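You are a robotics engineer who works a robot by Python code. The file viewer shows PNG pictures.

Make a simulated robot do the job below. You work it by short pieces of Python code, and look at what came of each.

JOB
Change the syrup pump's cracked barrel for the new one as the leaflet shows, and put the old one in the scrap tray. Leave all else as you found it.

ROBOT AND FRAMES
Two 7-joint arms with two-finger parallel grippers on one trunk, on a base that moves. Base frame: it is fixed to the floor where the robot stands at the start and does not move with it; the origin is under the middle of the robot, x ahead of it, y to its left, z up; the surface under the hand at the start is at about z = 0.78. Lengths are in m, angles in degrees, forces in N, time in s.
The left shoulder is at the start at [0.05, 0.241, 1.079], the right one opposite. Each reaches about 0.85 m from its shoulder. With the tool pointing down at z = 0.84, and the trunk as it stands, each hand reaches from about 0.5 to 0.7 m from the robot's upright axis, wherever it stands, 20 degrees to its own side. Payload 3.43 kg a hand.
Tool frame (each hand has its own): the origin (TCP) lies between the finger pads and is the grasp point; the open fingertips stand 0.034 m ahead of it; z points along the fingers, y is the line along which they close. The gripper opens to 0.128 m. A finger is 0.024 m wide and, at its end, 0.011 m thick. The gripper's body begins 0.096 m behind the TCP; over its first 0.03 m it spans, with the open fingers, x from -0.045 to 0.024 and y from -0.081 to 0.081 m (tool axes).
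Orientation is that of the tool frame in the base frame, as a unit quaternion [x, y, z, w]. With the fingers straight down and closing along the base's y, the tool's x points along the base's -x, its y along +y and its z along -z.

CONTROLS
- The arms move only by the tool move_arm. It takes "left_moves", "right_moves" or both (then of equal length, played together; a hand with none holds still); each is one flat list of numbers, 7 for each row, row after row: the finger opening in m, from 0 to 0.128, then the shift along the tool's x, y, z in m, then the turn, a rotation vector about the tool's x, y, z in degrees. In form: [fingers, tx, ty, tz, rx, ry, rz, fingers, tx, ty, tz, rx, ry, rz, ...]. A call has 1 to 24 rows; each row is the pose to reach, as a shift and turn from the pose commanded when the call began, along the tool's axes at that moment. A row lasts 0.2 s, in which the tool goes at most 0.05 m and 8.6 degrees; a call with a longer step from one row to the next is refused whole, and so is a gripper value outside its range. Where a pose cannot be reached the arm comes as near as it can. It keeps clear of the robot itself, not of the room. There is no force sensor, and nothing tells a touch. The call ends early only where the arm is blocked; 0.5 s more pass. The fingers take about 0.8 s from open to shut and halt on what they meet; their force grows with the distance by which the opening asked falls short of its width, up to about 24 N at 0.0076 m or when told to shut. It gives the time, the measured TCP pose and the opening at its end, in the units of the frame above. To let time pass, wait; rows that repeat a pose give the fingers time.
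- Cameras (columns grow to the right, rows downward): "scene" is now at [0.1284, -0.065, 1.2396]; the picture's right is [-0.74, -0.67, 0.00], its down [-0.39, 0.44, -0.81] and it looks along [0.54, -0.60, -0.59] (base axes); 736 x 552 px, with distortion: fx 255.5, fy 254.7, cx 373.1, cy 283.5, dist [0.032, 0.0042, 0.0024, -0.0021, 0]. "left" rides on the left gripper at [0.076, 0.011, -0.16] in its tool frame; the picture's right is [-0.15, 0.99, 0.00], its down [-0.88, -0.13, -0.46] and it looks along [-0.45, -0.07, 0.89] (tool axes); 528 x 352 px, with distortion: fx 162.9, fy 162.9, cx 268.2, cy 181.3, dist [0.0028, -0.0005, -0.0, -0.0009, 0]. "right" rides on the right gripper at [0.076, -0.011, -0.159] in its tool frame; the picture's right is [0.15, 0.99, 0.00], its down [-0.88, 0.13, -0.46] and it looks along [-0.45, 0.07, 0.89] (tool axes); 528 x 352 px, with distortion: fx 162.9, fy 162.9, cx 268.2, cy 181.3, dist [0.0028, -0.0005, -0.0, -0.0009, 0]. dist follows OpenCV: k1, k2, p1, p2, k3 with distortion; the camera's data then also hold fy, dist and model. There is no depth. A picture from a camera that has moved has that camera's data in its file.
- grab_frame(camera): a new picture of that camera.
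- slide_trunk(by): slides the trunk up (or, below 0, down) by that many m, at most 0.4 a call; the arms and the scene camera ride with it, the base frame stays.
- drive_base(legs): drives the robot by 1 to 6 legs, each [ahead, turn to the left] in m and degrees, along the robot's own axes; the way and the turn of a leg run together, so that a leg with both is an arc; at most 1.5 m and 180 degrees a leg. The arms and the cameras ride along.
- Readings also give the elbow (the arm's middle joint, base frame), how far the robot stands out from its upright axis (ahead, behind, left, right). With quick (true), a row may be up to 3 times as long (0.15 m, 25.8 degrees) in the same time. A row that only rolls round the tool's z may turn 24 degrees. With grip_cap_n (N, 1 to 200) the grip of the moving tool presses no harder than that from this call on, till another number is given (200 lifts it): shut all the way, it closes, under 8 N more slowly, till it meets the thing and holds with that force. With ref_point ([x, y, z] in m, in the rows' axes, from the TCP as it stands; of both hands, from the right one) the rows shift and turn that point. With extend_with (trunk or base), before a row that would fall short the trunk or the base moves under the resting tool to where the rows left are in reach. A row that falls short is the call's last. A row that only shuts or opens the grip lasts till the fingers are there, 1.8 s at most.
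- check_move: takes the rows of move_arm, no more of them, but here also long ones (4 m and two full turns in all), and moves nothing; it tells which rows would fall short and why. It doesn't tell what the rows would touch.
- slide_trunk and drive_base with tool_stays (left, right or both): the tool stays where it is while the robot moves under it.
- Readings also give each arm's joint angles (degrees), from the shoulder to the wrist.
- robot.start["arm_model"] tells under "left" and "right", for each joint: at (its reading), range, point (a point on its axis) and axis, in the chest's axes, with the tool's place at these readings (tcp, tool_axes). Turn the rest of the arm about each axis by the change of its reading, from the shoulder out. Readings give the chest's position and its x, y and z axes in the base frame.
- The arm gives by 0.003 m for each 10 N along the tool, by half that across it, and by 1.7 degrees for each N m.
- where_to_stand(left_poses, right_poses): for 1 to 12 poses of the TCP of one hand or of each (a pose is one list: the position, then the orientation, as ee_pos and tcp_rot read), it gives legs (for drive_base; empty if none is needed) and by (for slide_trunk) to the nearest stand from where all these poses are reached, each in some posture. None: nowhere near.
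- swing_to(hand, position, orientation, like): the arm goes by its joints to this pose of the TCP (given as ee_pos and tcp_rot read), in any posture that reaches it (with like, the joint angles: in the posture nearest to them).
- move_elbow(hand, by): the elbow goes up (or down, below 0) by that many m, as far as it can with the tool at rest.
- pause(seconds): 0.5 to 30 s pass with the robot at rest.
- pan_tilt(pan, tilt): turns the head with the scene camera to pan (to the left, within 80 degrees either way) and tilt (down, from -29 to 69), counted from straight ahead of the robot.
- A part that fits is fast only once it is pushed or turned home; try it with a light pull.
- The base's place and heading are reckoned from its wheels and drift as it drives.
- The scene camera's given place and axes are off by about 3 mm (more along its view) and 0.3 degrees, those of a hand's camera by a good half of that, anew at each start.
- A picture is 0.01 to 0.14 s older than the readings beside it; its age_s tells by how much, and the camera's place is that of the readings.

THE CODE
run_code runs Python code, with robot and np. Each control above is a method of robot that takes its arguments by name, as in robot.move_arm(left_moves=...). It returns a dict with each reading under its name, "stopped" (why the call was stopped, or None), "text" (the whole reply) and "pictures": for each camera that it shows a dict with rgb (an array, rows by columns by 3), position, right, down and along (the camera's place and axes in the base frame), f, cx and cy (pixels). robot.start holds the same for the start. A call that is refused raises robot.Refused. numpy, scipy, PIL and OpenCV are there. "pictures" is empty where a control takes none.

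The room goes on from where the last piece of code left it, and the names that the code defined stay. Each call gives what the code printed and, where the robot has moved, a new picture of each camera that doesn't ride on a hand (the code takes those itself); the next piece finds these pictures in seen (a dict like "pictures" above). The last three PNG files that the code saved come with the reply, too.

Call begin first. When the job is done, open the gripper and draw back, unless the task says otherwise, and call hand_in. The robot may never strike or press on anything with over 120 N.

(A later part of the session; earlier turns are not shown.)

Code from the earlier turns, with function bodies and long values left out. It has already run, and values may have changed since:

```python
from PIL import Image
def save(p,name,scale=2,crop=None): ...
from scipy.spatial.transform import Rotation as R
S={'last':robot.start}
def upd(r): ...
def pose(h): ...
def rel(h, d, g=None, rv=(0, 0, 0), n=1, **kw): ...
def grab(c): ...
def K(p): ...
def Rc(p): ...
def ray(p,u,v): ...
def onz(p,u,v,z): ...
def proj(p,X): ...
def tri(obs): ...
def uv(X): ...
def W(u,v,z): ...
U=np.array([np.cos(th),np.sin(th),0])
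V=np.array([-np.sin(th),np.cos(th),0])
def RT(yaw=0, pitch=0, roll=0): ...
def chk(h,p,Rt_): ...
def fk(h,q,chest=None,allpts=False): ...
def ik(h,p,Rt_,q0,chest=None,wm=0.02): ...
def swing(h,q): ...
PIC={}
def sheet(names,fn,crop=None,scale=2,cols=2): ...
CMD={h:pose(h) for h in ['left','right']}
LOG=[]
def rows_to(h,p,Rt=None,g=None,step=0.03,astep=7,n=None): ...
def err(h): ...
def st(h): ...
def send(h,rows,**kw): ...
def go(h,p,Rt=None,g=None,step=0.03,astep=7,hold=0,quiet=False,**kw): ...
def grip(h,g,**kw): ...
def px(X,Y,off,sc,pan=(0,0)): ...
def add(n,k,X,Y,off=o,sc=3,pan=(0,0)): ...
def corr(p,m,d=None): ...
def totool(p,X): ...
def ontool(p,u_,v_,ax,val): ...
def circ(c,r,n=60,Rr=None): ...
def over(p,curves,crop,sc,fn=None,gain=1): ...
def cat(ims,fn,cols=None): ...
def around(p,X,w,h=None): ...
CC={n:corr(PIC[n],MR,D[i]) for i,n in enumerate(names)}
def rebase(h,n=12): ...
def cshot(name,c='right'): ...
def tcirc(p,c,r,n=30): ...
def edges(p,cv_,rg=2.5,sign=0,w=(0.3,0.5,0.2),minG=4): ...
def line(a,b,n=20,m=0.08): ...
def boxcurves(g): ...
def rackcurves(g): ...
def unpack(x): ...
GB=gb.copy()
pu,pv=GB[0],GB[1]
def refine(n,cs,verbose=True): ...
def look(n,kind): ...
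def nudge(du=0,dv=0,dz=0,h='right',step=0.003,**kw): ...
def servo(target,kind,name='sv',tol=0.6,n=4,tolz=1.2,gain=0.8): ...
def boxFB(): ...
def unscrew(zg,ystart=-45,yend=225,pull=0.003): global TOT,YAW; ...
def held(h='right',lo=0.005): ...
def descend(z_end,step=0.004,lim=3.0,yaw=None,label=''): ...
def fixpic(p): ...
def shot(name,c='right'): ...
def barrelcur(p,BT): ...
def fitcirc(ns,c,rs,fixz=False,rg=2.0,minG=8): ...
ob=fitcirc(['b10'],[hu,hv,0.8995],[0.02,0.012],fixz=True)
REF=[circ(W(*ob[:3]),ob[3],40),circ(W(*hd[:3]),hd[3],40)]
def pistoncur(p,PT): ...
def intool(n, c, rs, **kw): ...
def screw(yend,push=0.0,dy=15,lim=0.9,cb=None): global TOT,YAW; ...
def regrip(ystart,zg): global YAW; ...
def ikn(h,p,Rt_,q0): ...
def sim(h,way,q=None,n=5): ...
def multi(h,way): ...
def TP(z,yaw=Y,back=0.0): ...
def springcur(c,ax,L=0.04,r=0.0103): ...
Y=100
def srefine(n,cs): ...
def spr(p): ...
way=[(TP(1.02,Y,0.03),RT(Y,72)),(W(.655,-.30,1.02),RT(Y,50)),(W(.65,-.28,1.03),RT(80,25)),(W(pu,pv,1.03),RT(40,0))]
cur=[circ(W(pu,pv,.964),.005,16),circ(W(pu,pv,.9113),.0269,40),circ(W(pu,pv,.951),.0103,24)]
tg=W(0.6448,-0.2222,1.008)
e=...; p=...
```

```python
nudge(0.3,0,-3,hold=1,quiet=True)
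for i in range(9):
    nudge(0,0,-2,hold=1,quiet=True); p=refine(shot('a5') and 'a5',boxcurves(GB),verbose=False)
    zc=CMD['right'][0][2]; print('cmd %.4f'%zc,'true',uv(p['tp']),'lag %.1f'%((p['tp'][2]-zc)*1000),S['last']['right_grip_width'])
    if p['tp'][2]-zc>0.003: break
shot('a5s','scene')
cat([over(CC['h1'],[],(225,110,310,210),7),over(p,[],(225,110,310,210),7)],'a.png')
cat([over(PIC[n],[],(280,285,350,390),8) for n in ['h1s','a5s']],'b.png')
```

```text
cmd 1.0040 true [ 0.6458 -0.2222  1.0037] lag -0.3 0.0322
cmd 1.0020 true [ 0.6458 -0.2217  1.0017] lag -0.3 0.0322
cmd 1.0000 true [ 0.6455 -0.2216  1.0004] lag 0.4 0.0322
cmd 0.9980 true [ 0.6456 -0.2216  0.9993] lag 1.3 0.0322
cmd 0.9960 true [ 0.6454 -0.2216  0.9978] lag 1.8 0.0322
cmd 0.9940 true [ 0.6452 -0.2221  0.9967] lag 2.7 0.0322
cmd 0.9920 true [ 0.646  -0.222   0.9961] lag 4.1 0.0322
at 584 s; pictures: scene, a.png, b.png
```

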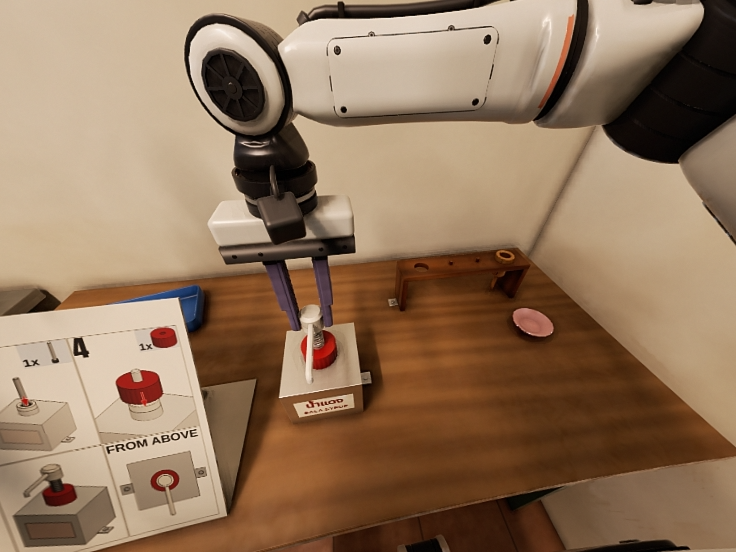

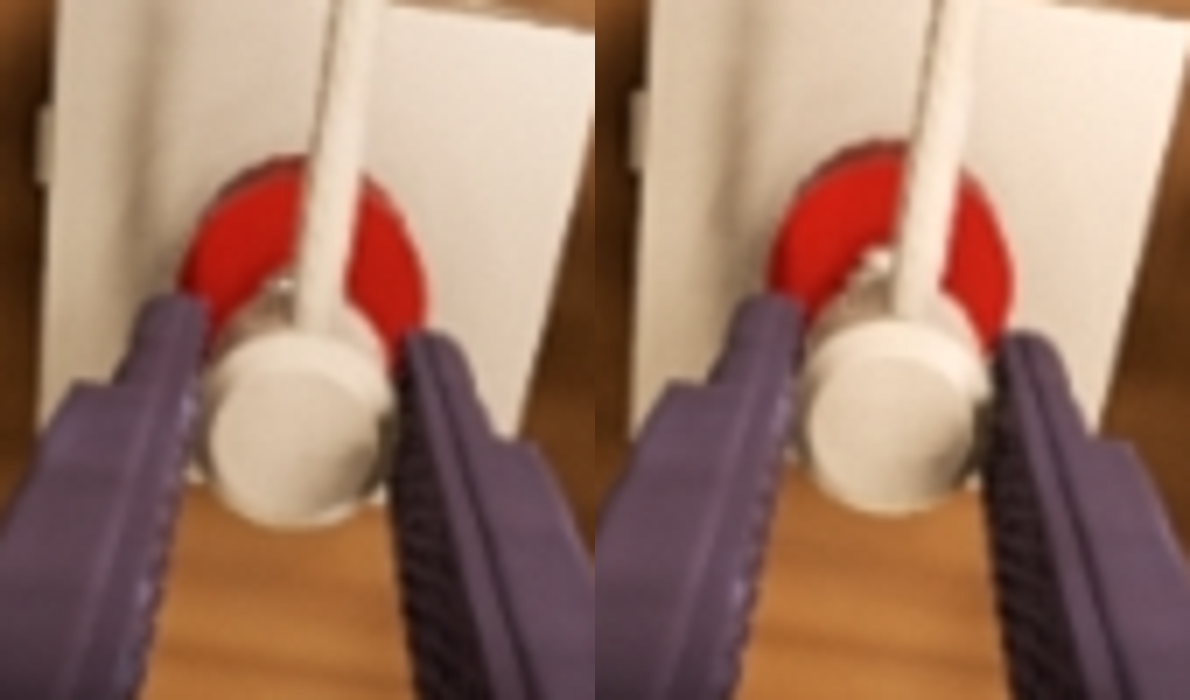

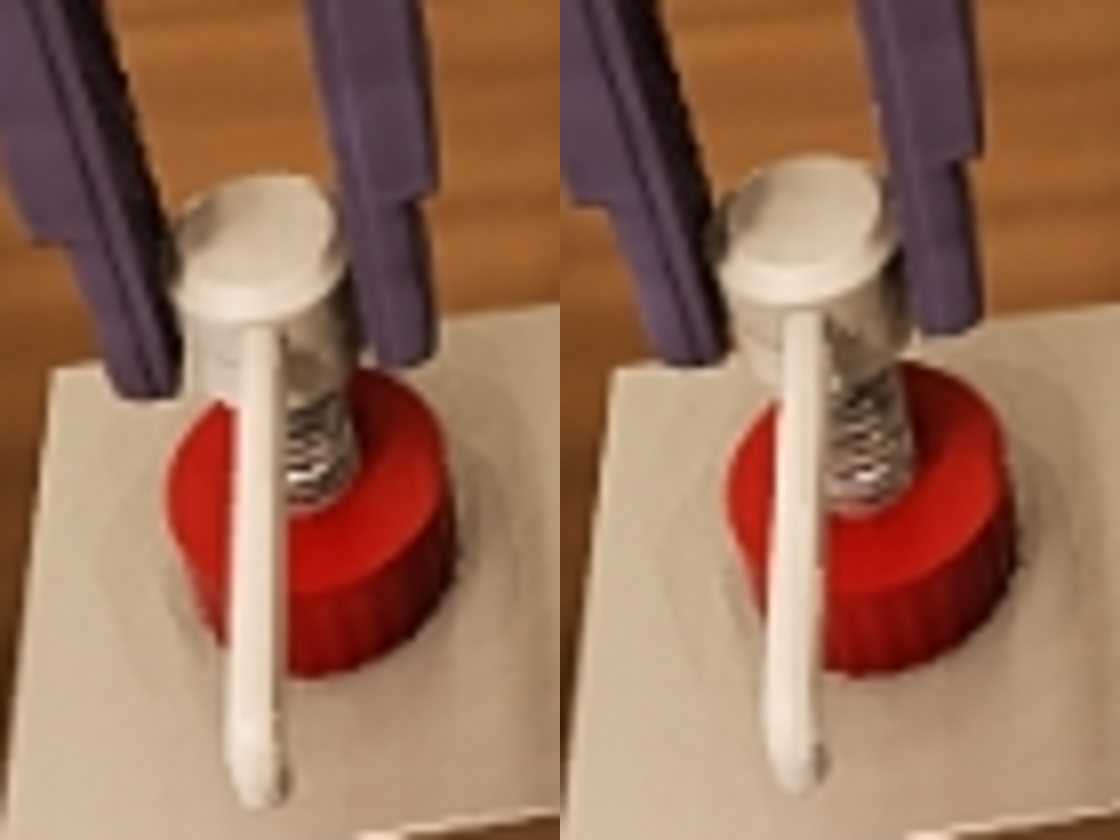

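```python
prev=None
for i in range(10):
    nudge(0,0,-1.5,hold=1,quiet=True); p=refine(shot('a6') and 'a6',boxcurves(GB),verbose=False)
    zc=CMD['right'][0][2]; print('cmd %.4f'%zc,'true',uv(p['tp']),'lag %.1f'%((p['tp'][2]-zc)*1000),S['last']['right_grip_width'])
    if p['tp'][2]-zc>0.0105 or p['tp'][2]<0.9895: break
shot('a6s','scene')
cat([over(CC['a5'],[],(225,110,310,210),7),over(p,[],(225,110,310,210),7)],'a.png')
cat([over(PIC[n],[],(280,285,350,390),8) for n in ['h1s','a6s']],'b.png')
```

```text
cmd 0.9905 true [ 0.6453 -0.2217  0.9952] lag 4.7 0.0322
cmd 0.9890 true [ 0.6452 -0.2217  0.9929] lag 3.9 0.0322
cmd 0.9875 true [ 0.6452 -0.2216  0.9911] lag 3.6 0.0322
cmd 0.9860 true [ 0.6451 -0.2216  0.991 ] lag 5.0 0.0322
cmd 0.9845 true [ 0.6448 -0.2215  0.9908] lag 6.3 0.0322
cmd 0.9830 true [ 0.6448 -0.2215  0.9907] lag 7.7 0.0322
cmd 0.9815 true [ 0.6449 -0.2215  0.9907] lag 9.2 0.0322
cmd 0.9800 true [ 0.6448 -0.2216  0.991 ] lag 11.0 0.0322
at 588 s; pictures: scene, a.png, b.png
```

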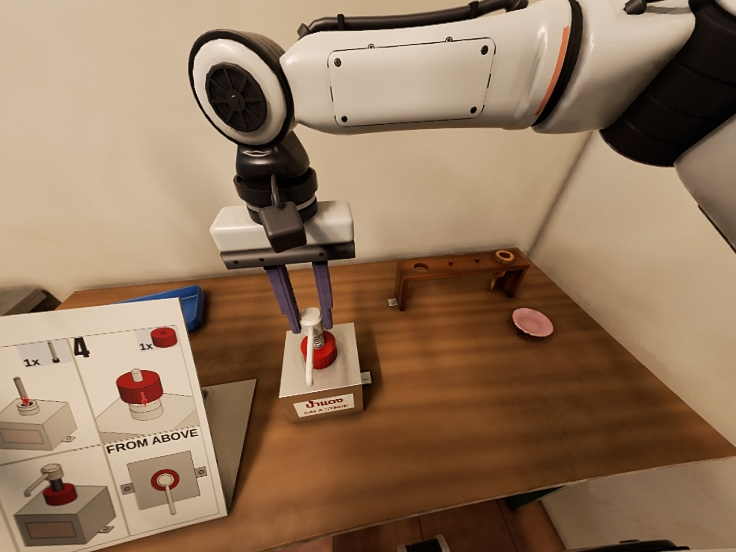

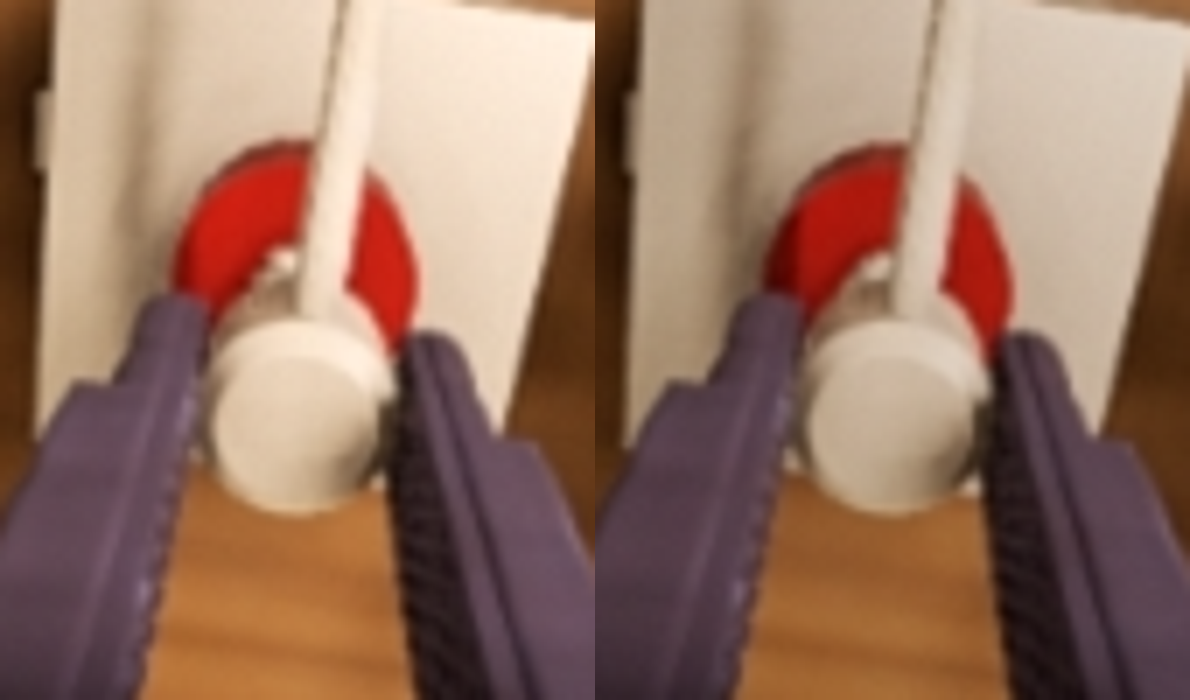

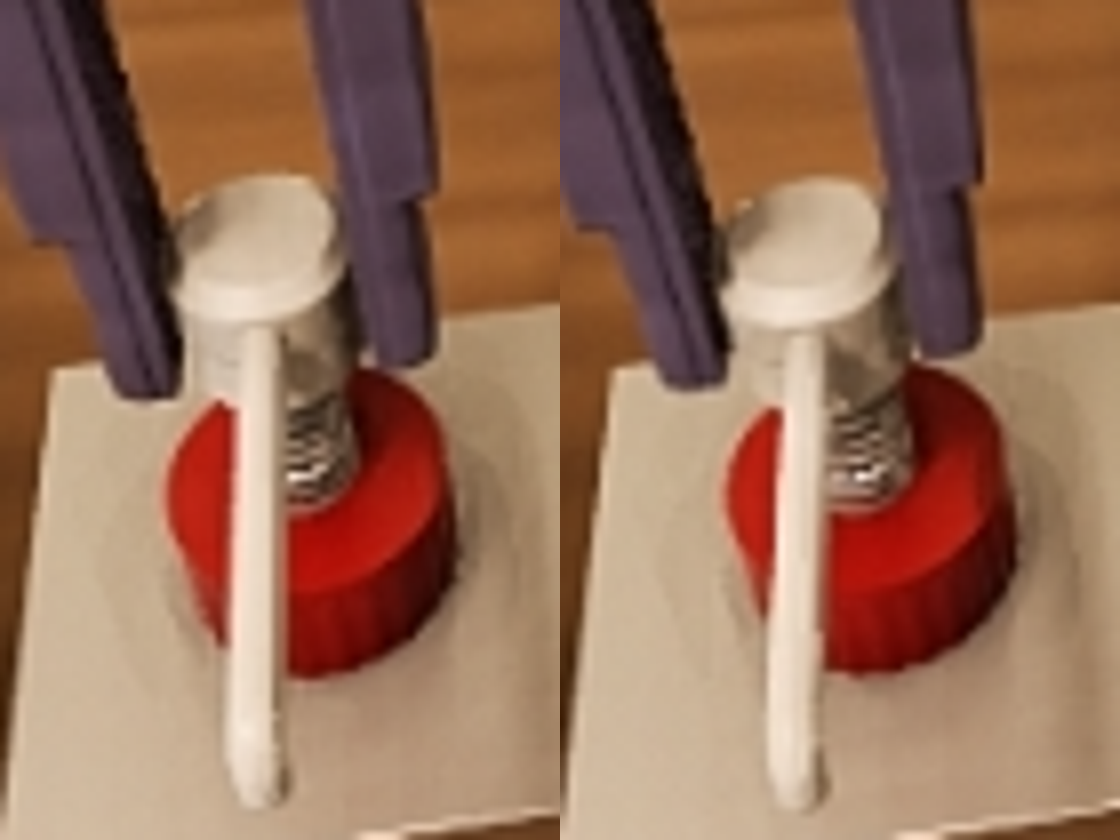

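```python
go('right',np.r_[CMD['right'][0][:2],0.991],RT(0),step=0.004,hold=1)
nudge(0,-0.7,33,step=0.005,hold=1); look('a7','box'); shot('a7s','scene')
nudge(0,0,-28,step=0.005,hold=1); look('a8','box')
for i in range(4):
    nudge(0,0,-2,hold=1,quiet=True); p=refine(shot('a8') and 'a8',boxcurves(GB),verbose=False)
    zc=CMD['right'][0][2]; print('cmd %.4f'%zc,'true',uv(p['tp']),'lag %.1f'%((p['tp'][2]-zc)*1000))
cat([over(PIC[n],[],(275,265,355,385),8) for n in ['h3s','a7s']],'b.png')
```

```text
r t589 [ 0.6447 -0.2214  0.9916] yrp [ 0.2 -0.1  0. ] err [-0.4  0.8  0.6] [-0.11 -0.02  0.25] g 0.0322 J [117   7 -97  90 117 -87  80] elb [ 0.58 -0.52  1.23] chz 1.0972 
r t591 [ 0.6467 -0.2225  1.0242] yrp [ 0.2 -0.1 -0.1] err [1.6 0.4 0.2] [-0.14  0.09  0.25] g 0.0322 J [120   7 -96  86 120 -90  79] elb [ 0.57 -0.51  1.25] chz 1.0974 
a7 true tcp [ 0.6463 -0.2225  1.0236] corr [-0.5 -0.7  0.1] n 56 rms 0.20
r t592 [ 0.6451 -0.2223  0.9962] yrp [ 0.2 -0.1  0. ] err [-0.   0.6  0.2] [-0.11 -0.02  0.25] g 0.0322 J [117   7 -97  89 117 -88  80] elb [ 0.58 -0.51  1.24] chz 1.0974 
a8 true tcp [ 0.6451 -0.222   0.9959] corr [ 0.1  0.4 -0.4] n 55 rms 0.16
cmd 0.9940 true [ 0.6452 -0.2229  0.9933] lag -0.7
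cmd 0.9920 true [ 0.6447 -0.2226  0.992 ] lag -0.0
cmd 0.9900 true [ 0.6447 -0.2226  0.9914] lag 1.4
cmd 0.9880 true [ 0.6449 -0.2223  0.991 ] lag 3.0
at 594 s; pictures: scene, b.png
```

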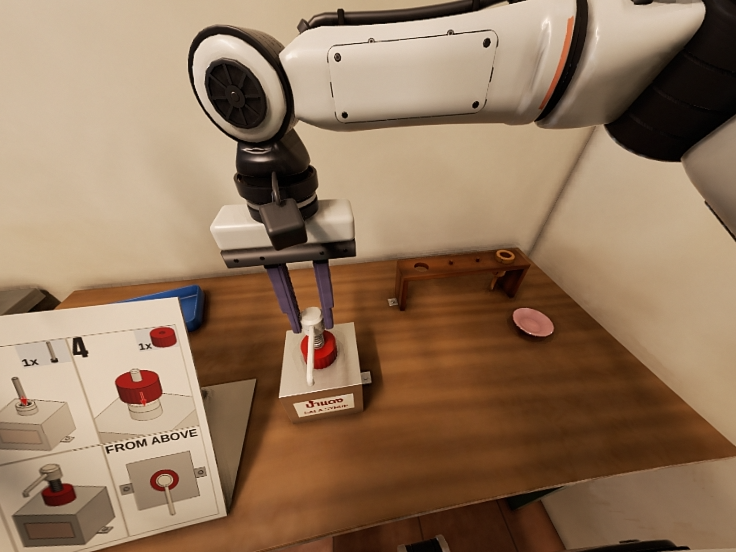

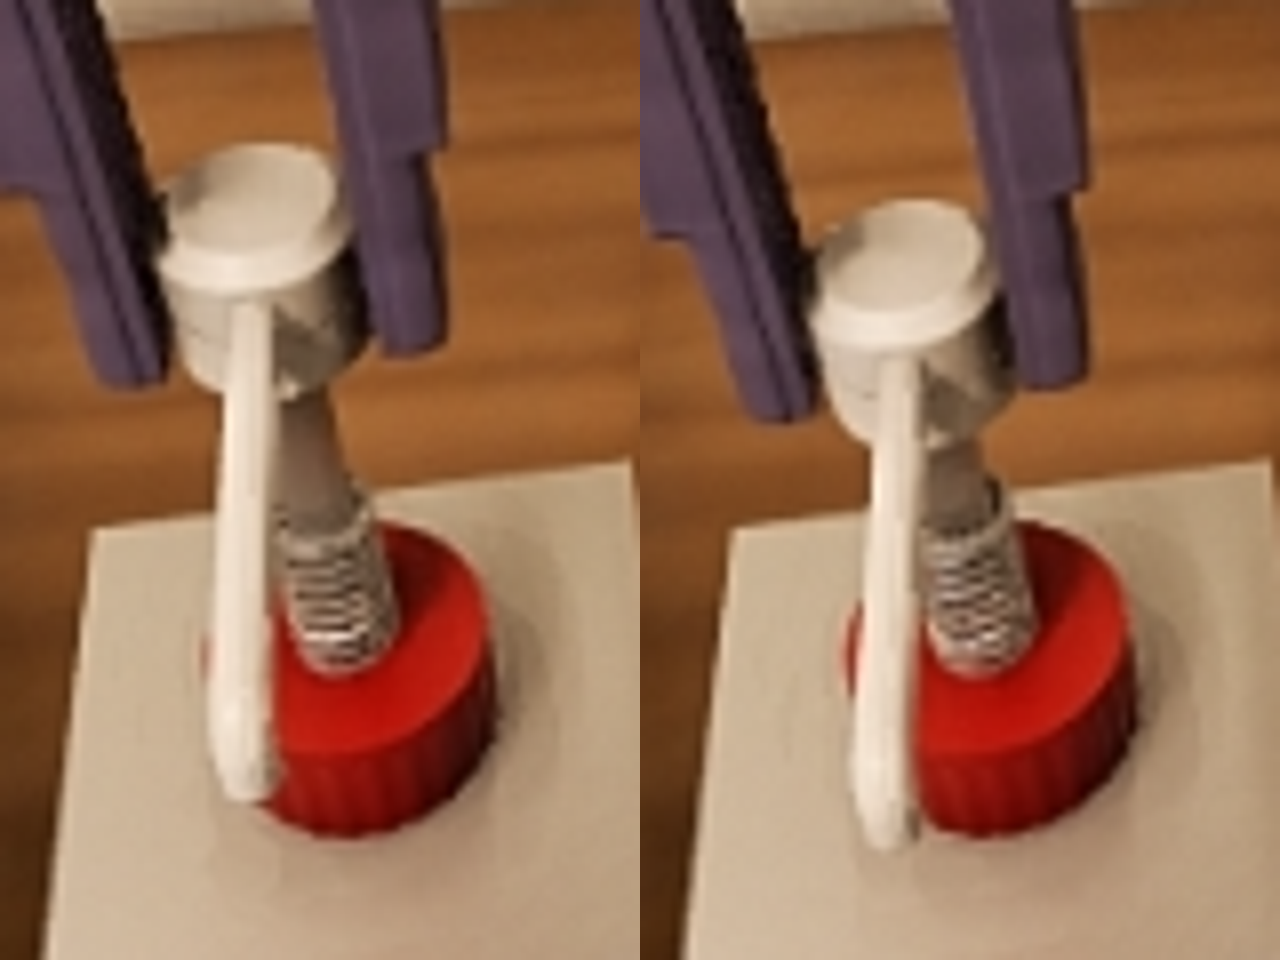

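```python
nudge(0,0,3,hold=1,quiet=True); grip('right',0.07)
go('right',W(pu,pv,1.05),RT(0),step=0.015,hold=1); look('a9','box')
go('right',W(0.70,-0.30,1.05),RT(40)); shot('a9s','scene')
cat([over(CC['c0'],[],(220,70,320,190),6),over(CC['a9'],[],(220,70,320,190),6)],'a.png')
Rv=RT(45,35); pv_=W(0.77,-0.16,0.96)
print(robot.check_move(right_moves=multi('right',[(W(0.76,-0.2,1.05),RT(45,15)),(pv_,Rv)]))['text'])
sim('right',[(W(0.76,-0.2,1.05),RT(45,15)),(pv_,Rv)])
```

```text
r t596 [ 0.6456 -0.222   0.9898] yrp [ 0.2 -0.1 -0.1] err [ 0.5  0.9 -1.2] [-0.14  0.09  0.25] g 0.0704 J [117   7 -98  89 117 -86  80] elb [ 0.58 -0.51  1.24] chz 1.0967 
r t597 [ 0.6466 -0.2227  1.05  ] yrp [ 0.2 -0.1 -0.1] err [1.2 0.1 0. ] [-0.14  0.09  0.25] g 0.0704 J [121   6 -94  84 121 -94  78] elb [ 0.57 -0.51  1.26] chz 1.0967 
a9 true tcp [ 0.6467 -0.2234  1.0498] corr [-0.6  0.  -0.5] n 73 rms 0.17
r t598 [ 0.7    -0.2987  1.0496] yrp [40.1  0.1  0. ] err [ 0.   1.3 -0.4] [0.1  0.06 0.11] g 0.0704 J [116  17 -91  83 114 -99  28] elb [ 0.57 -0.57  1.23] chz 1.0968 
every row is in reach
[ 0.76 -0.2   1.05] [113.   6. -90.  70. 106. -86.  22.] 0.0 elb [ 0.59 -0.51  1.22] wr [ 0.72 -0.24  1.28]
[ 0.77 -0.16  0.96] [104.  13. -97.  93.  81. -58.  42.] 0.0 elb [ 0.6  -0.55  1.17] wr [ 0.67 -0.26  1.15]
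at 598 s; pictures: scene, a.png
```

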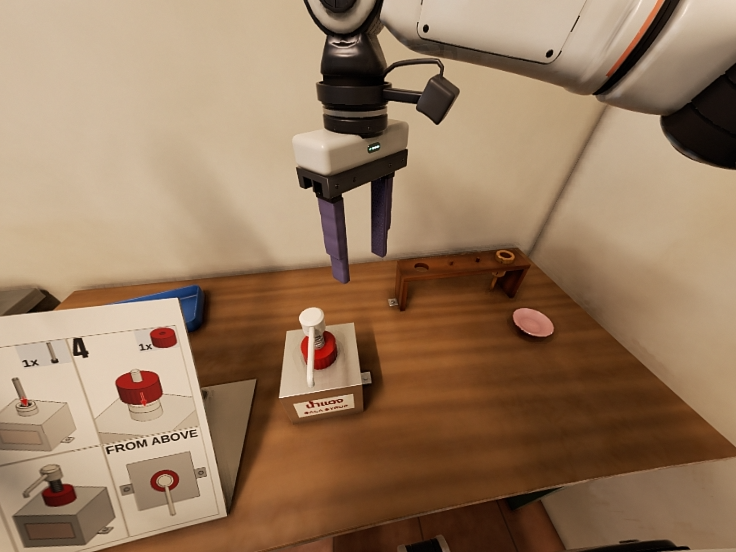

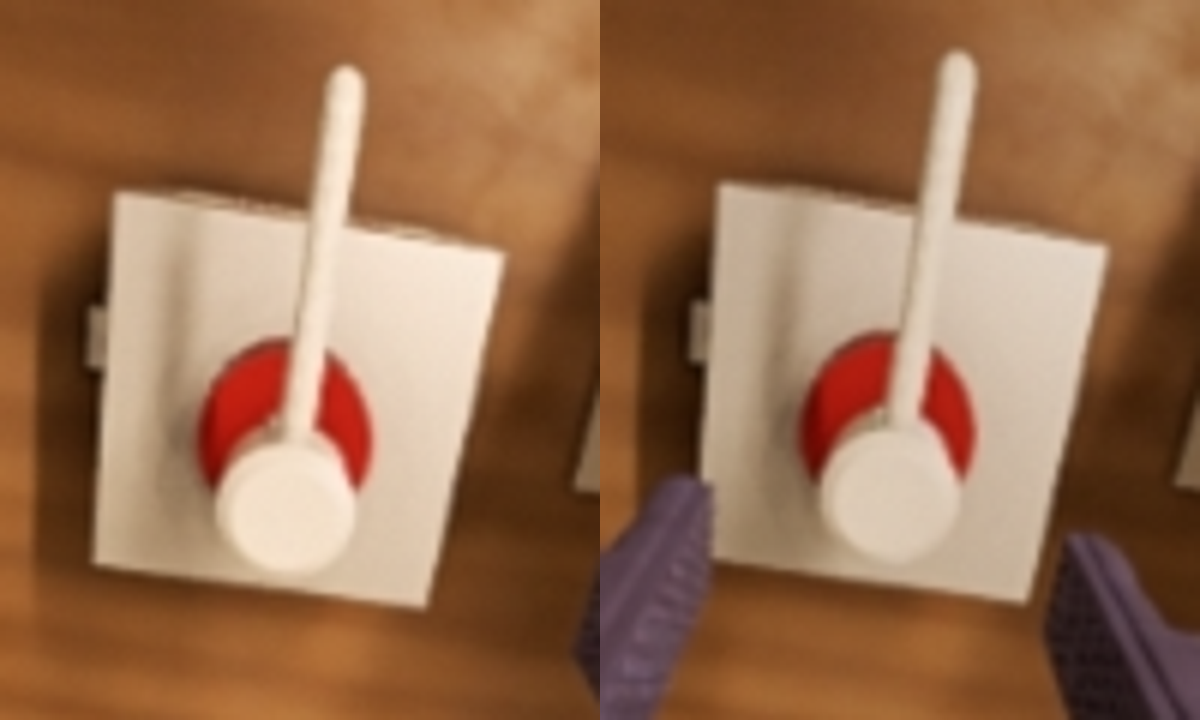

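```python
go('right',W(0.78,-0.20,1.06),RT(45,15),g=0.128); cshot('T0')
go('right',W(0.81,-0.10,0.99),RT(45,35),hold=1); cshot('T1'); shot('T1s','scene')
save(PIC['T0'],'a.png',2);save(PIC['T1'],'b.png',3)
```

```text
r t600 [ 0.779  -0.1981  1.0606] yrp [44.8 -0.  14.6] err [-1.   1.9  0.6] [-0.28  0.27 -0.18] g 0.1281 J [113   3 -90  63 106 -88  17] elb [ 0.59 -0.49  1.22] chz 1.0966 
r t601 [ 0.8093 -0.0987  0.9906] yrp [45.2 -0.1 35.1] err [-0.7  1.3  0.6] [-0.01 -0.08  0.16] g 0.1281 J [105  -1 -94  71  88 -60  31] elb [ 0.6  -0.47  1.18] chz 1.097
at 601 s; pictures: scene, a.png, b.png
```

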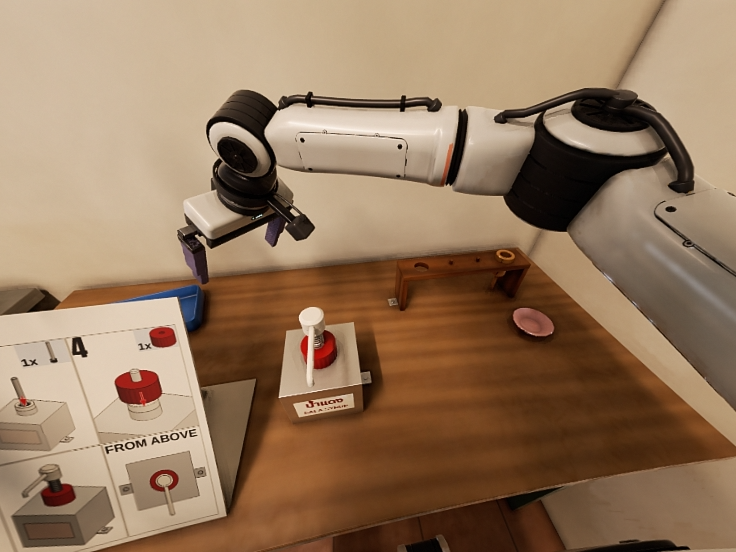

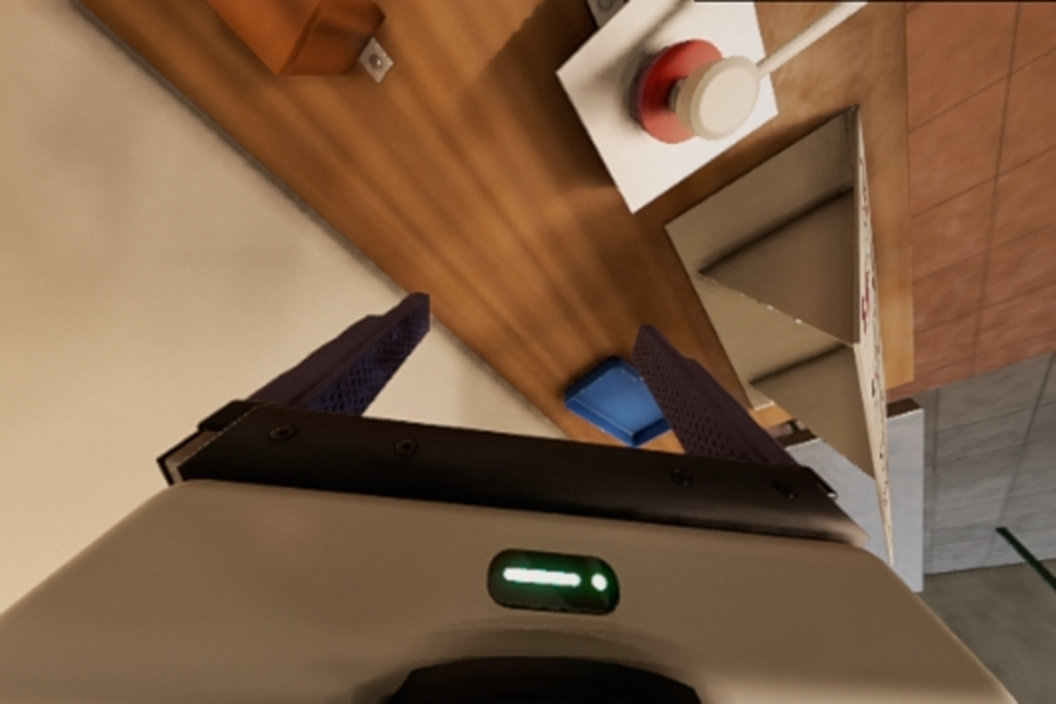

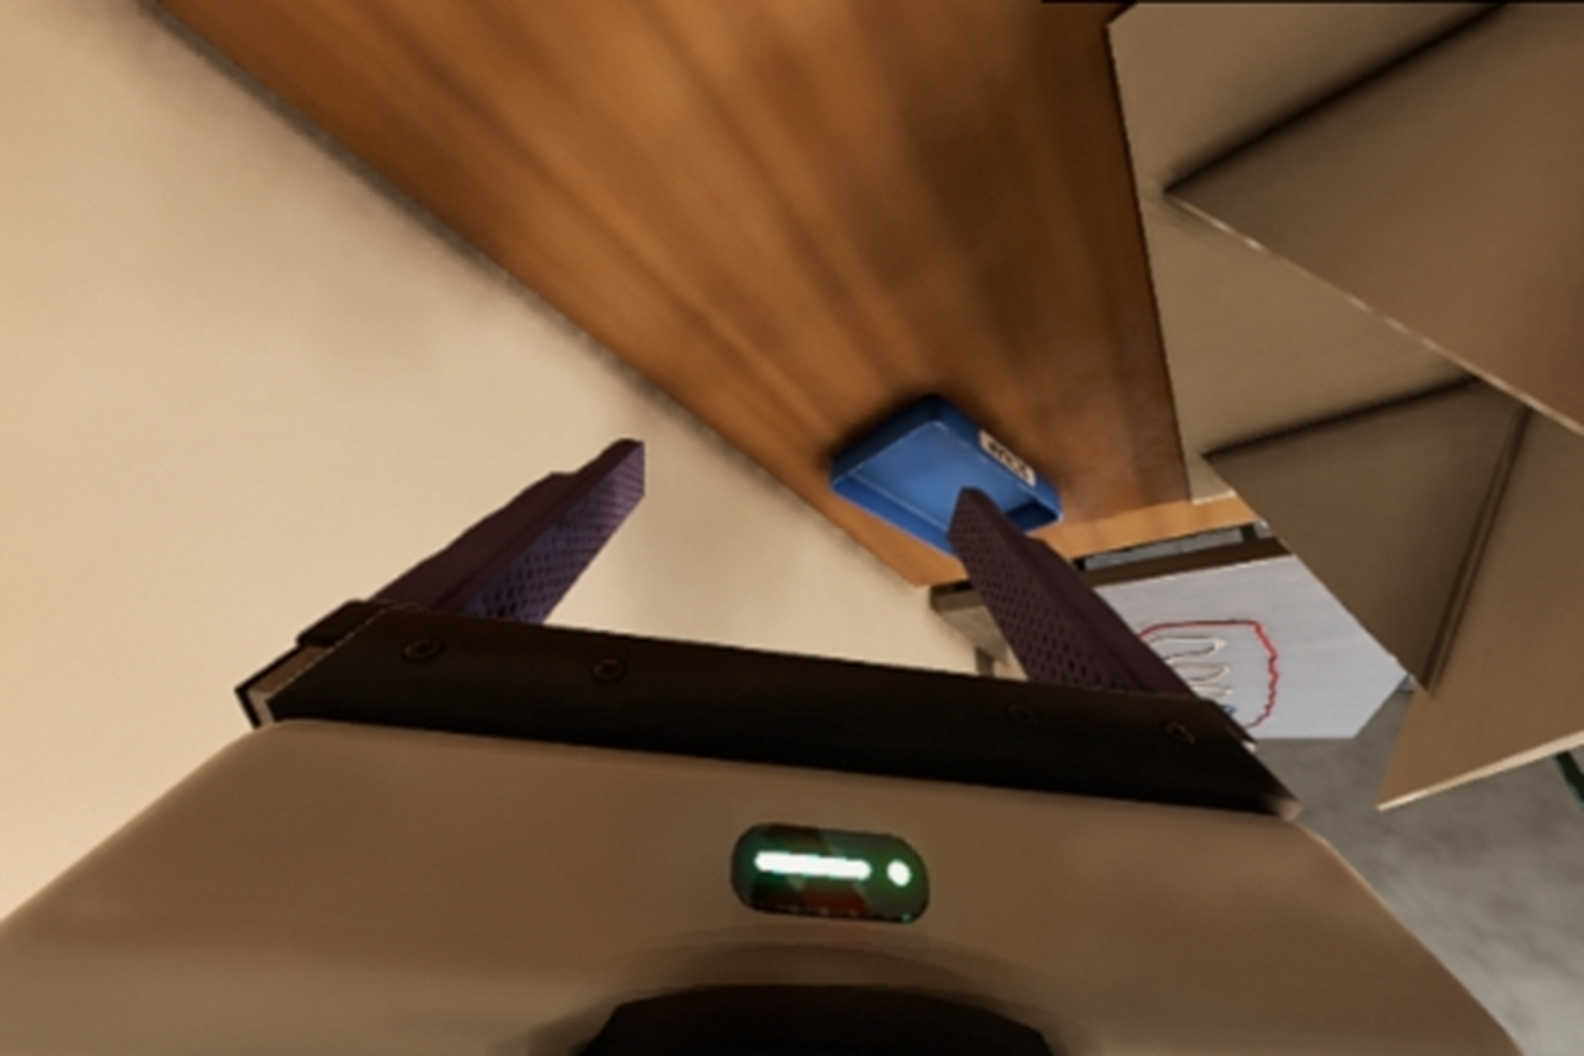

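```python
A,B=CC['T0'],CC['T1']; s0=PIC['s0']
P_=lambda X,Y,sc: px(X,Y,(0,0),sc)
print('rim BR',[uv(onz(B,*P_(832,482,3),z)) for z in (0.80,0.81,0.82)])
X,e=tri([(A,*P_(566,405,2)),(B,*P_(832,484,3)),(s0,199,286.5)]);print('rim BR',uv(X),e)
for nm,xy in dict(FR=(935,420),FL=(1060,512),BR=(832,484)).items(): print(nm,uv(onz(B,*P_(*xy,3),X[2])))
print('BL',uv(onz(A,*P_(632,446,2),X[2])))
print('floor FR',uv(onz(B,*P_(935,396,3),0.78)))
print('wall',uv(onz(B,*P_(500,278,3),0.78)),uv(onz(B,*P_(915,585,3),0.78)))
print('stand',uv(onz(B,*P_(1110,25,3),0.78)),uv(onz(B,*P_(1192,500,3),0.78)),uv(onz(B,*P_(1168,187,3),0.783)),uv(onz(B,*P_(1205,456,3),0.783)))
im=Image.fromarray(B['rgb']).crop((315,133,355,173)).resize((640,640),Image.BICUBIC).rotate(222,Image.BICUBIC); im.save('a.png')
st('left')
```

```text
rim BR [array([0.9479, 0.0945, 0.8   ]), array([0.9394, 0.0835, 0.81  ]), array([0.9309, 0.0724, 0.82  ])]
rim BR [0.9338 0.076  0.8189] [0.0032267248866895207, 0.00026163799471225734, 0.0032766512602323064]
FR [0.8216 0.0496 0.8189]
FL [0.7781 0.2221 0.8189]
BR [0.9336 0.0762 0.8189]
BL [0.8968 0.2544 0.8189]
floor FR [0.8265 0.0639 0.78  ]
wall [ 1.0222 -0.1921  0.78  ] [1.0086 0.389  0.78  ]
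stand [ 0.6779 -0.088   0.78  ] [0.6773 0.3266 0.78  ] [ 0.6661 -0.007   0.783 ] [0.6639 0.25   0.783 ]
l t601 [0.5909 0.1295 1.1901] yrp [1.2 0.1 0.1] err [ 0.5 -0.7  0.7] [0. 0. 0.] g 0.1282 J [ 169   54 -136   88  129 -116   25] elb [0.34 0.23 1.29] chz 1.097
at 601 s; pictures: a.png
```

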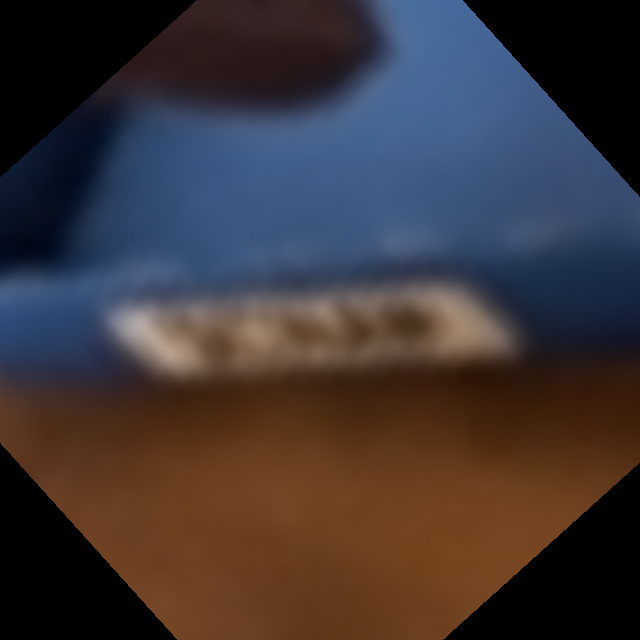

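```python
go('right',W(0.78,-0.25,1.06),RT(40,10),g=0.065)
go('right',W(0.80,-0.55,1.03),RT(0))
go('right',W(ob[0],ob[1],0.94),RT(0),step=0.02,hold=2)
OB=[circ(W(*ob[:3]),ob[3],40),circ(W(*ob[:3]),0.012,30)]
p=look('o0',OB)
e=uv(W(ob[0],ob[1]+0.0003,0.9252)-p['tp'])*1000; nudge(*e,hold=2); p=look('o0',OB)
e=uv(W(ob[0],ob[1]+0.0003,0.9252)-p['tp'])*1000
if np.abs(e).max()>1.0: nudge(*(e*0.7),hold=2); p=look('o0',OB)
grip('right',0.0); p=look('o1',OB); OT=totool(p,W(*ob[:3])); print(OT)
c=CMD['right'][0].copy()
go('right',np.r_[c[:2],0.99],RT(0),step=0.006,quiet=True)
go('right',np.r_[c[:2],1.05],RT(0),step=0.01,hold=1); held(); cshot('o2')
cat([over(CC[n],[],(230,115,305,215),7) for n in ['o1','o2']]+[over(shot('o2s','scene'),[],(470,170,560,290),6)],'a.png')
```

```text
r t603 [ 0.7811 -0.2492  1.0617] yrp [40.1 -0.1 10.2] err [1.1 0.8 1.7] [ 0.08 -0.18  0.06] g 0.0649 J [114   8 -90  64 107 -93  19] elb [ 0.59 -0.52  1.22] chz 1.0972 
r t606 [ 0.801  -0.5506  1.0298] yrp [ 0.2  0.  -0. ] err [ 1.  -0.6 -0.2] [-0.   -0.    0.25] g 0.0649 J [ 114   39 -100   68  106 -102   29] elb [ 0.53 -0.68  1.19] chz 1.097 
r t608 [ 0.8371 -0.6507  0.9403] yrp [ 0.2 -0.1  0. ] err [1.1 1.6 0.3] [-0.11 -0.02  0.25] g 0.0649 J [ 105   42 -103   54  101  -94   11] elb [ 0.54 -0.69  1.15] chz 1.0969 
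o0 true tcp [ 0.8373 -0.6508  0.9403] corr [-0.  -0.2  0. ] n 70 rms 0.18
r t610 [ 0.8351 -0.6537  0.9261] yrp [ 0.2 -0.1  0. ] err [ 0.4 -0.3  1.2] [-0.11 -0.02  0.25] g 0.0649 J [ 103   43 -103   55  100  -92   12] elb [ 0.54 -0.69  1.15] chz 1.0969 
o0 true tcp [ 0.8356 -0.6538  0.9247] corr [-1.3  0.8 -0.1] n 70 rms 0.23
r t610 [ 0.8348 -0.6529  0.926 ] yrp [ 0.2 -0.1  0. ] err [-0.2 -0.7  0.8] [-0.11 -0.02  0.25] g 0.0649 J [ 103   43 -103   55  100  -92   12] elb [ 0.54 -0.7   1.15] chz 1.0969 
o0 true tcp [ 0.8356 -0.6525  0.9257] corr [-0.3  0.   0. ] n 69 rms 0.18
r t612 [ 0.8357 -0.6524  0.9257] yrp [-0.2 -0.1  0.1] err [ 0.7 -0.2  0.5] [-0.09 -0.14 -0.23] g 0.0391 J [ 103   43 -103   55  100  -92   12] elb [ 0.54 -0.7   1.15] chz 1.0969 
o1 true tcp [ 0.8357 -0.6521  0.9241] corr [0.2 0.3 0. ] n 64 rms 0.23
[-0.0002 -0.0001  0.0246]
r t616 [ 0.8353 -0.6513  1.0498] yrp [-0.2 -0.1  0.1] err [ 0.3  0.9 -0.2] [-0.09 -0.14 -0.23] g 0.0391 J [ 113   35 -101   40  100 -106    6] elb [ 0.55 -0.66  1.2 ] chz 1.0974
at 616 s; pictures: scene, a.png
```

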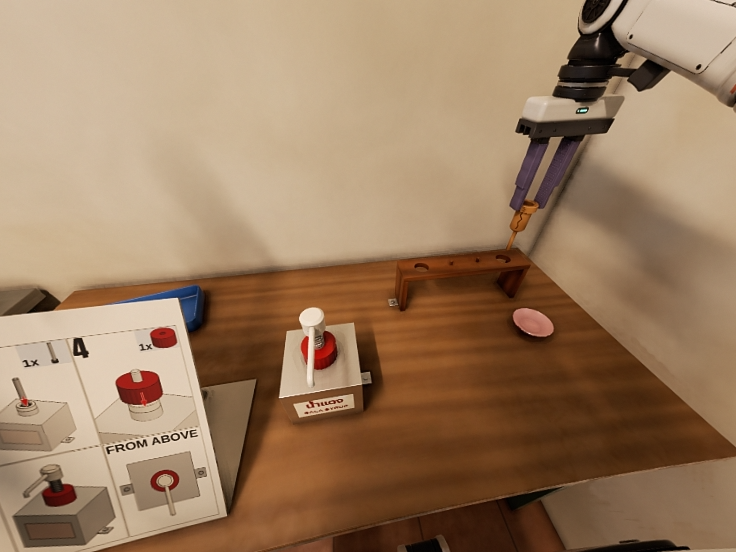

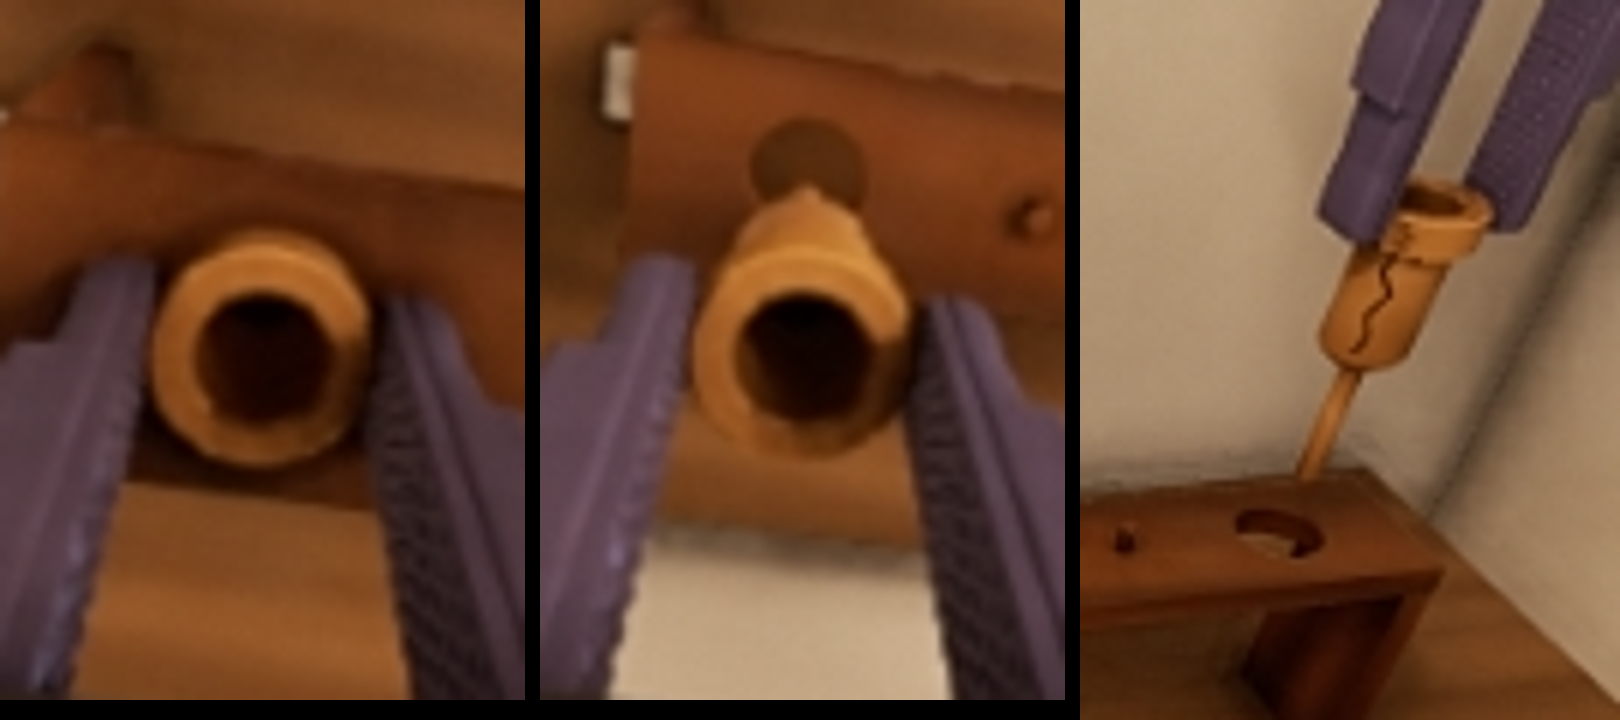

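```python
go('right',W(0.78,-0.45,1.05),RT(30),step=0.015); held()
z0=S['last']['chest position'][2]
r=upd(robot.slide_trunk(by=0.08)); dz=r['chest position'][2]-z0
for h in CMD: CMD[h]=pose(h)
LOG.clear(); st('right');st('left')
GP=W(0.80,-0.10,0.97)
RR=RT(90,45); RLh=RT(-90,45)
rt=GP-RR.apply([0,0,0.0606]); lt=GP-RLh.apply([0,0,0.018])
wayR=[(W(0.78,-0.30,1.08),RT(60,20)),(rt,RR)]
TC=W(0.858,0.15,0.784); TY=-77
def RTray(roll=8): return R.from_rotvec(-np.radians(roll)*(np.cos(np.radians(103))*U+np.sin(np.radians(103))*V))*RT(TY)
print(uv(RTray().as_matrix()[:,2]))
axT=np.cos(np.radians(103))*U+np.sin(np.radians(103))*V
def TT(h): return TC-0.017*axT+np.array([0,0,0.02+h])-RTray().apply([0,0,0.018])
wayL=[(W(0.70,0.12,1.22),RT(-30,0)),(W(0.80,0.08,1.15),RT(-90,15)),(lt-RLh.apply([0,0,0.08]),RLh),(lt,RLh),(lt-RLh.apply([0,0,0.05])+W(0,0.06,-0.03),RT(-85,30)),(TT(0.15),RTray()),(TT(0),RTray())]
print('R');sim('right',wayR);print('L');q=sim('left',wayL)
print(robot.check_move(right_moves=multi('right',wayR))['text'])
print(robot.check_move(left_moves=multi('left',wayL))['text'])
```

```text
r t619 [ 0.7805 -0.4504  1.0499] yrp [30.   0.2 -0.1] err [ 0.5 -0.4 -0.1] [ 0.15  0.21 -0.03] g 0.0391 J [ 115   30  -96   72  109 -103   13] elb [ 0.55 -0.63  1.21] chz 1.098 
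r t620 [ 0.7797 -0.4501  1.1297] yrp [29.9  0.1  0. ] err [0. 0. 0.] [0. 0. 0.] g 0.0391 J [ 115   30  -97   72  109 -102   13] elb [ 0.55 -0.64  1.29] chz 1.1781 
l t620 [0.5907 0.1301 1.2684] yrp [ 1.2  0.1 -0. ] err [0. 0. 0.] [0. 0. 0.] g 0.1282 J [ 169   54 -136   88  128 -116   26] elb [0.35 0.22 1.36] chz 1.1781 
[ 0.1356  0.0313 -0.9903]
R
[ 0.78 -0.3   1.08] [106.  27. -90.  86. 104. -78.   1.] 0.0 elb [ 0.58 -0.62  1.26] wr [ 0.74 -0.37  1.3 ]
[ 0.8    -0.1429  1.0129] [ 85.  12. -80.  66. 110. -60. -42.] 0.0 elb [ 0.61 -0.54  1.15] wr [ 0.8  -0.31  1.18]
L
[0.7  0.12 1.22] [ 148.   46. -131.   74.  124. -106.  -12.] 0.0 elb [0.42 0.19 1.36] wr [0.7  0.12 1.46]
[0.8  0.08 1.15] [ 124.   39. -118.   52.  129.  -99.  -79.] 0.0 elb [0.51 0.17 1.31] wr [0.8  0.14 1.38]
[ 0.8    -0.0307  1.0393] [ 105.   48. -110.   68.  147.  -75.  -82.] 0.0 elb [0.51 0.2  1.23] wr [0.8  0.14 1.21]
[ 0.8    -0.0873  0.9827] [  99.   44. -111.   73.  146.  -64.  -80.] 0.0 elb [0.53 0.19 1.21] wr [0.8  0.08 1.15]
[0.8    0.0081 0.9881] [ 109.   48. -119.   73.  135.  -70.  -74.] 0.0 elb [0.5  0.2  1.24] wr [0.79 0.13 1.19]
[0.8594 0.1329 0.9718] [ 112.   38. -131.   58.  116.  -70.  -66.] 0.0 elb [0.53 0.16 1.26] wr [0.83 0.13 1.21]
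[0.8594 0.1329 0.8218] [  94.   35. -131.   53.  115.  -55.  -66.] 0.0 elb [0.56 0.15 1.19] wr [0.83 0.13 1.06]
every row is in reach
every row is in reach
at 620 s; pictures: scene
```

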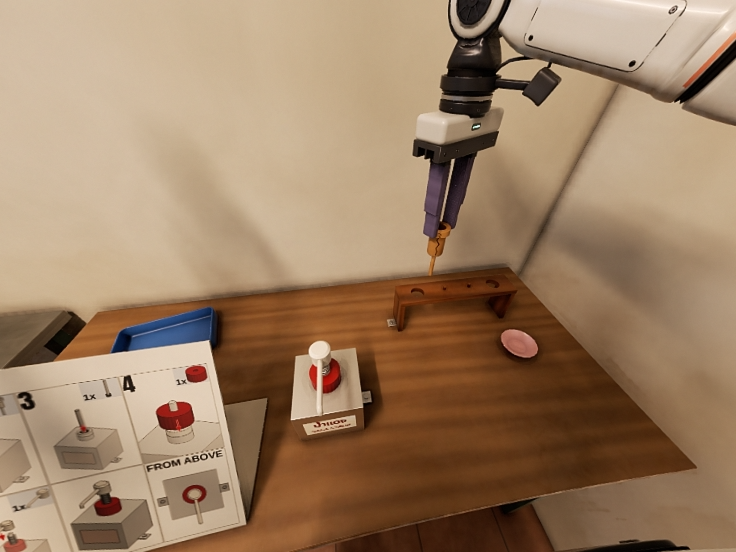

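```python
for p_,R_ in wayR: go('right',p_,R_,step=0.015,astep=4); held()
for p_,R_ in wayL[:3]: go('left',p_,R_,g=0.07,step=0.025,astep=6)
def lshot(n):
    p=dict(grab('left')); p['cam']='left'; p['tp'],p['tR']=pose('left'); PIC[n]=p; return p
pl=lshot('H0'); ps_=shot('H0s','scene'); pr=cshot('H0r')
def bcur():
    p={'tp':pose('right')[0],'tR':pose('right')[1]}
    return [tcirc(p,OT,.02),tcirc(p,OT+[0,0,.01],.02),tcirc(p,OT+[0,0,0.053],.0145),tcirc(p,OT+[0,0,0.106],.004,10)]
over(pl,bcur(),(190,90,350,215),7,'a.png')
over(ps_,bcur(),(120,170,360,350),5,'b.png')
```

```text
r t623 [ 0.7796 -0.2996  1.0809] yrp [60.1 -0.1 20. ] err [-0.4  0.4  0.9] [-0.08 -0.07  0.09] g 0.0391 J [106  27 -90  86 104 -78   1] elb [ 0.58 -0.61  1.26] chz 1.1759 
r t626 [ 0.8008 -0.1442  1.0108] yrp [90.1 -0.3 45. ] err [ 0.8 -1.4 -2.1] [ 0.04 -0.3   0.09] g 0.0391 J [ 84  12 -79  66 109 -60 -42] elb [ 0.61 -0.54  1.15] chz 1.1767 
l t628 [0.7006 0.1211 1.2203] yrp [-29.9  -0.3  -0.3] err [0.6 1.1 0.3] [-0.1   0.35  0.05] g 0.0699 J [ 145   47 -125   74  121 -108  -10] elb [0.43 0.2  1.35] chz 1.177 
l t630 [0.8019 0.0793 1.1507] yrp [-90.1  -0.   15.2] err [ 1.9 -0.7  0.7] [-0.21  0.01 -0.07] g 0.0699 J [ 122   40 -113   52  125 -100  -78] elb [0.51 0.17 1.3 ] chz 1.1776 
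l t632 [ 0.7992 -0.0302  1.039 ] yrp [-89.9   0.1  45. ] err [-0.8  0.5 -0.3] [ 0.04 -0.06  0.06] g 0.0699 J [ 102   49 -104   68  143  -76  -79] elb [0.51 0.21 1.21] chz 1.1751
at 632 s; pictures: scene, a.png, b.png
```

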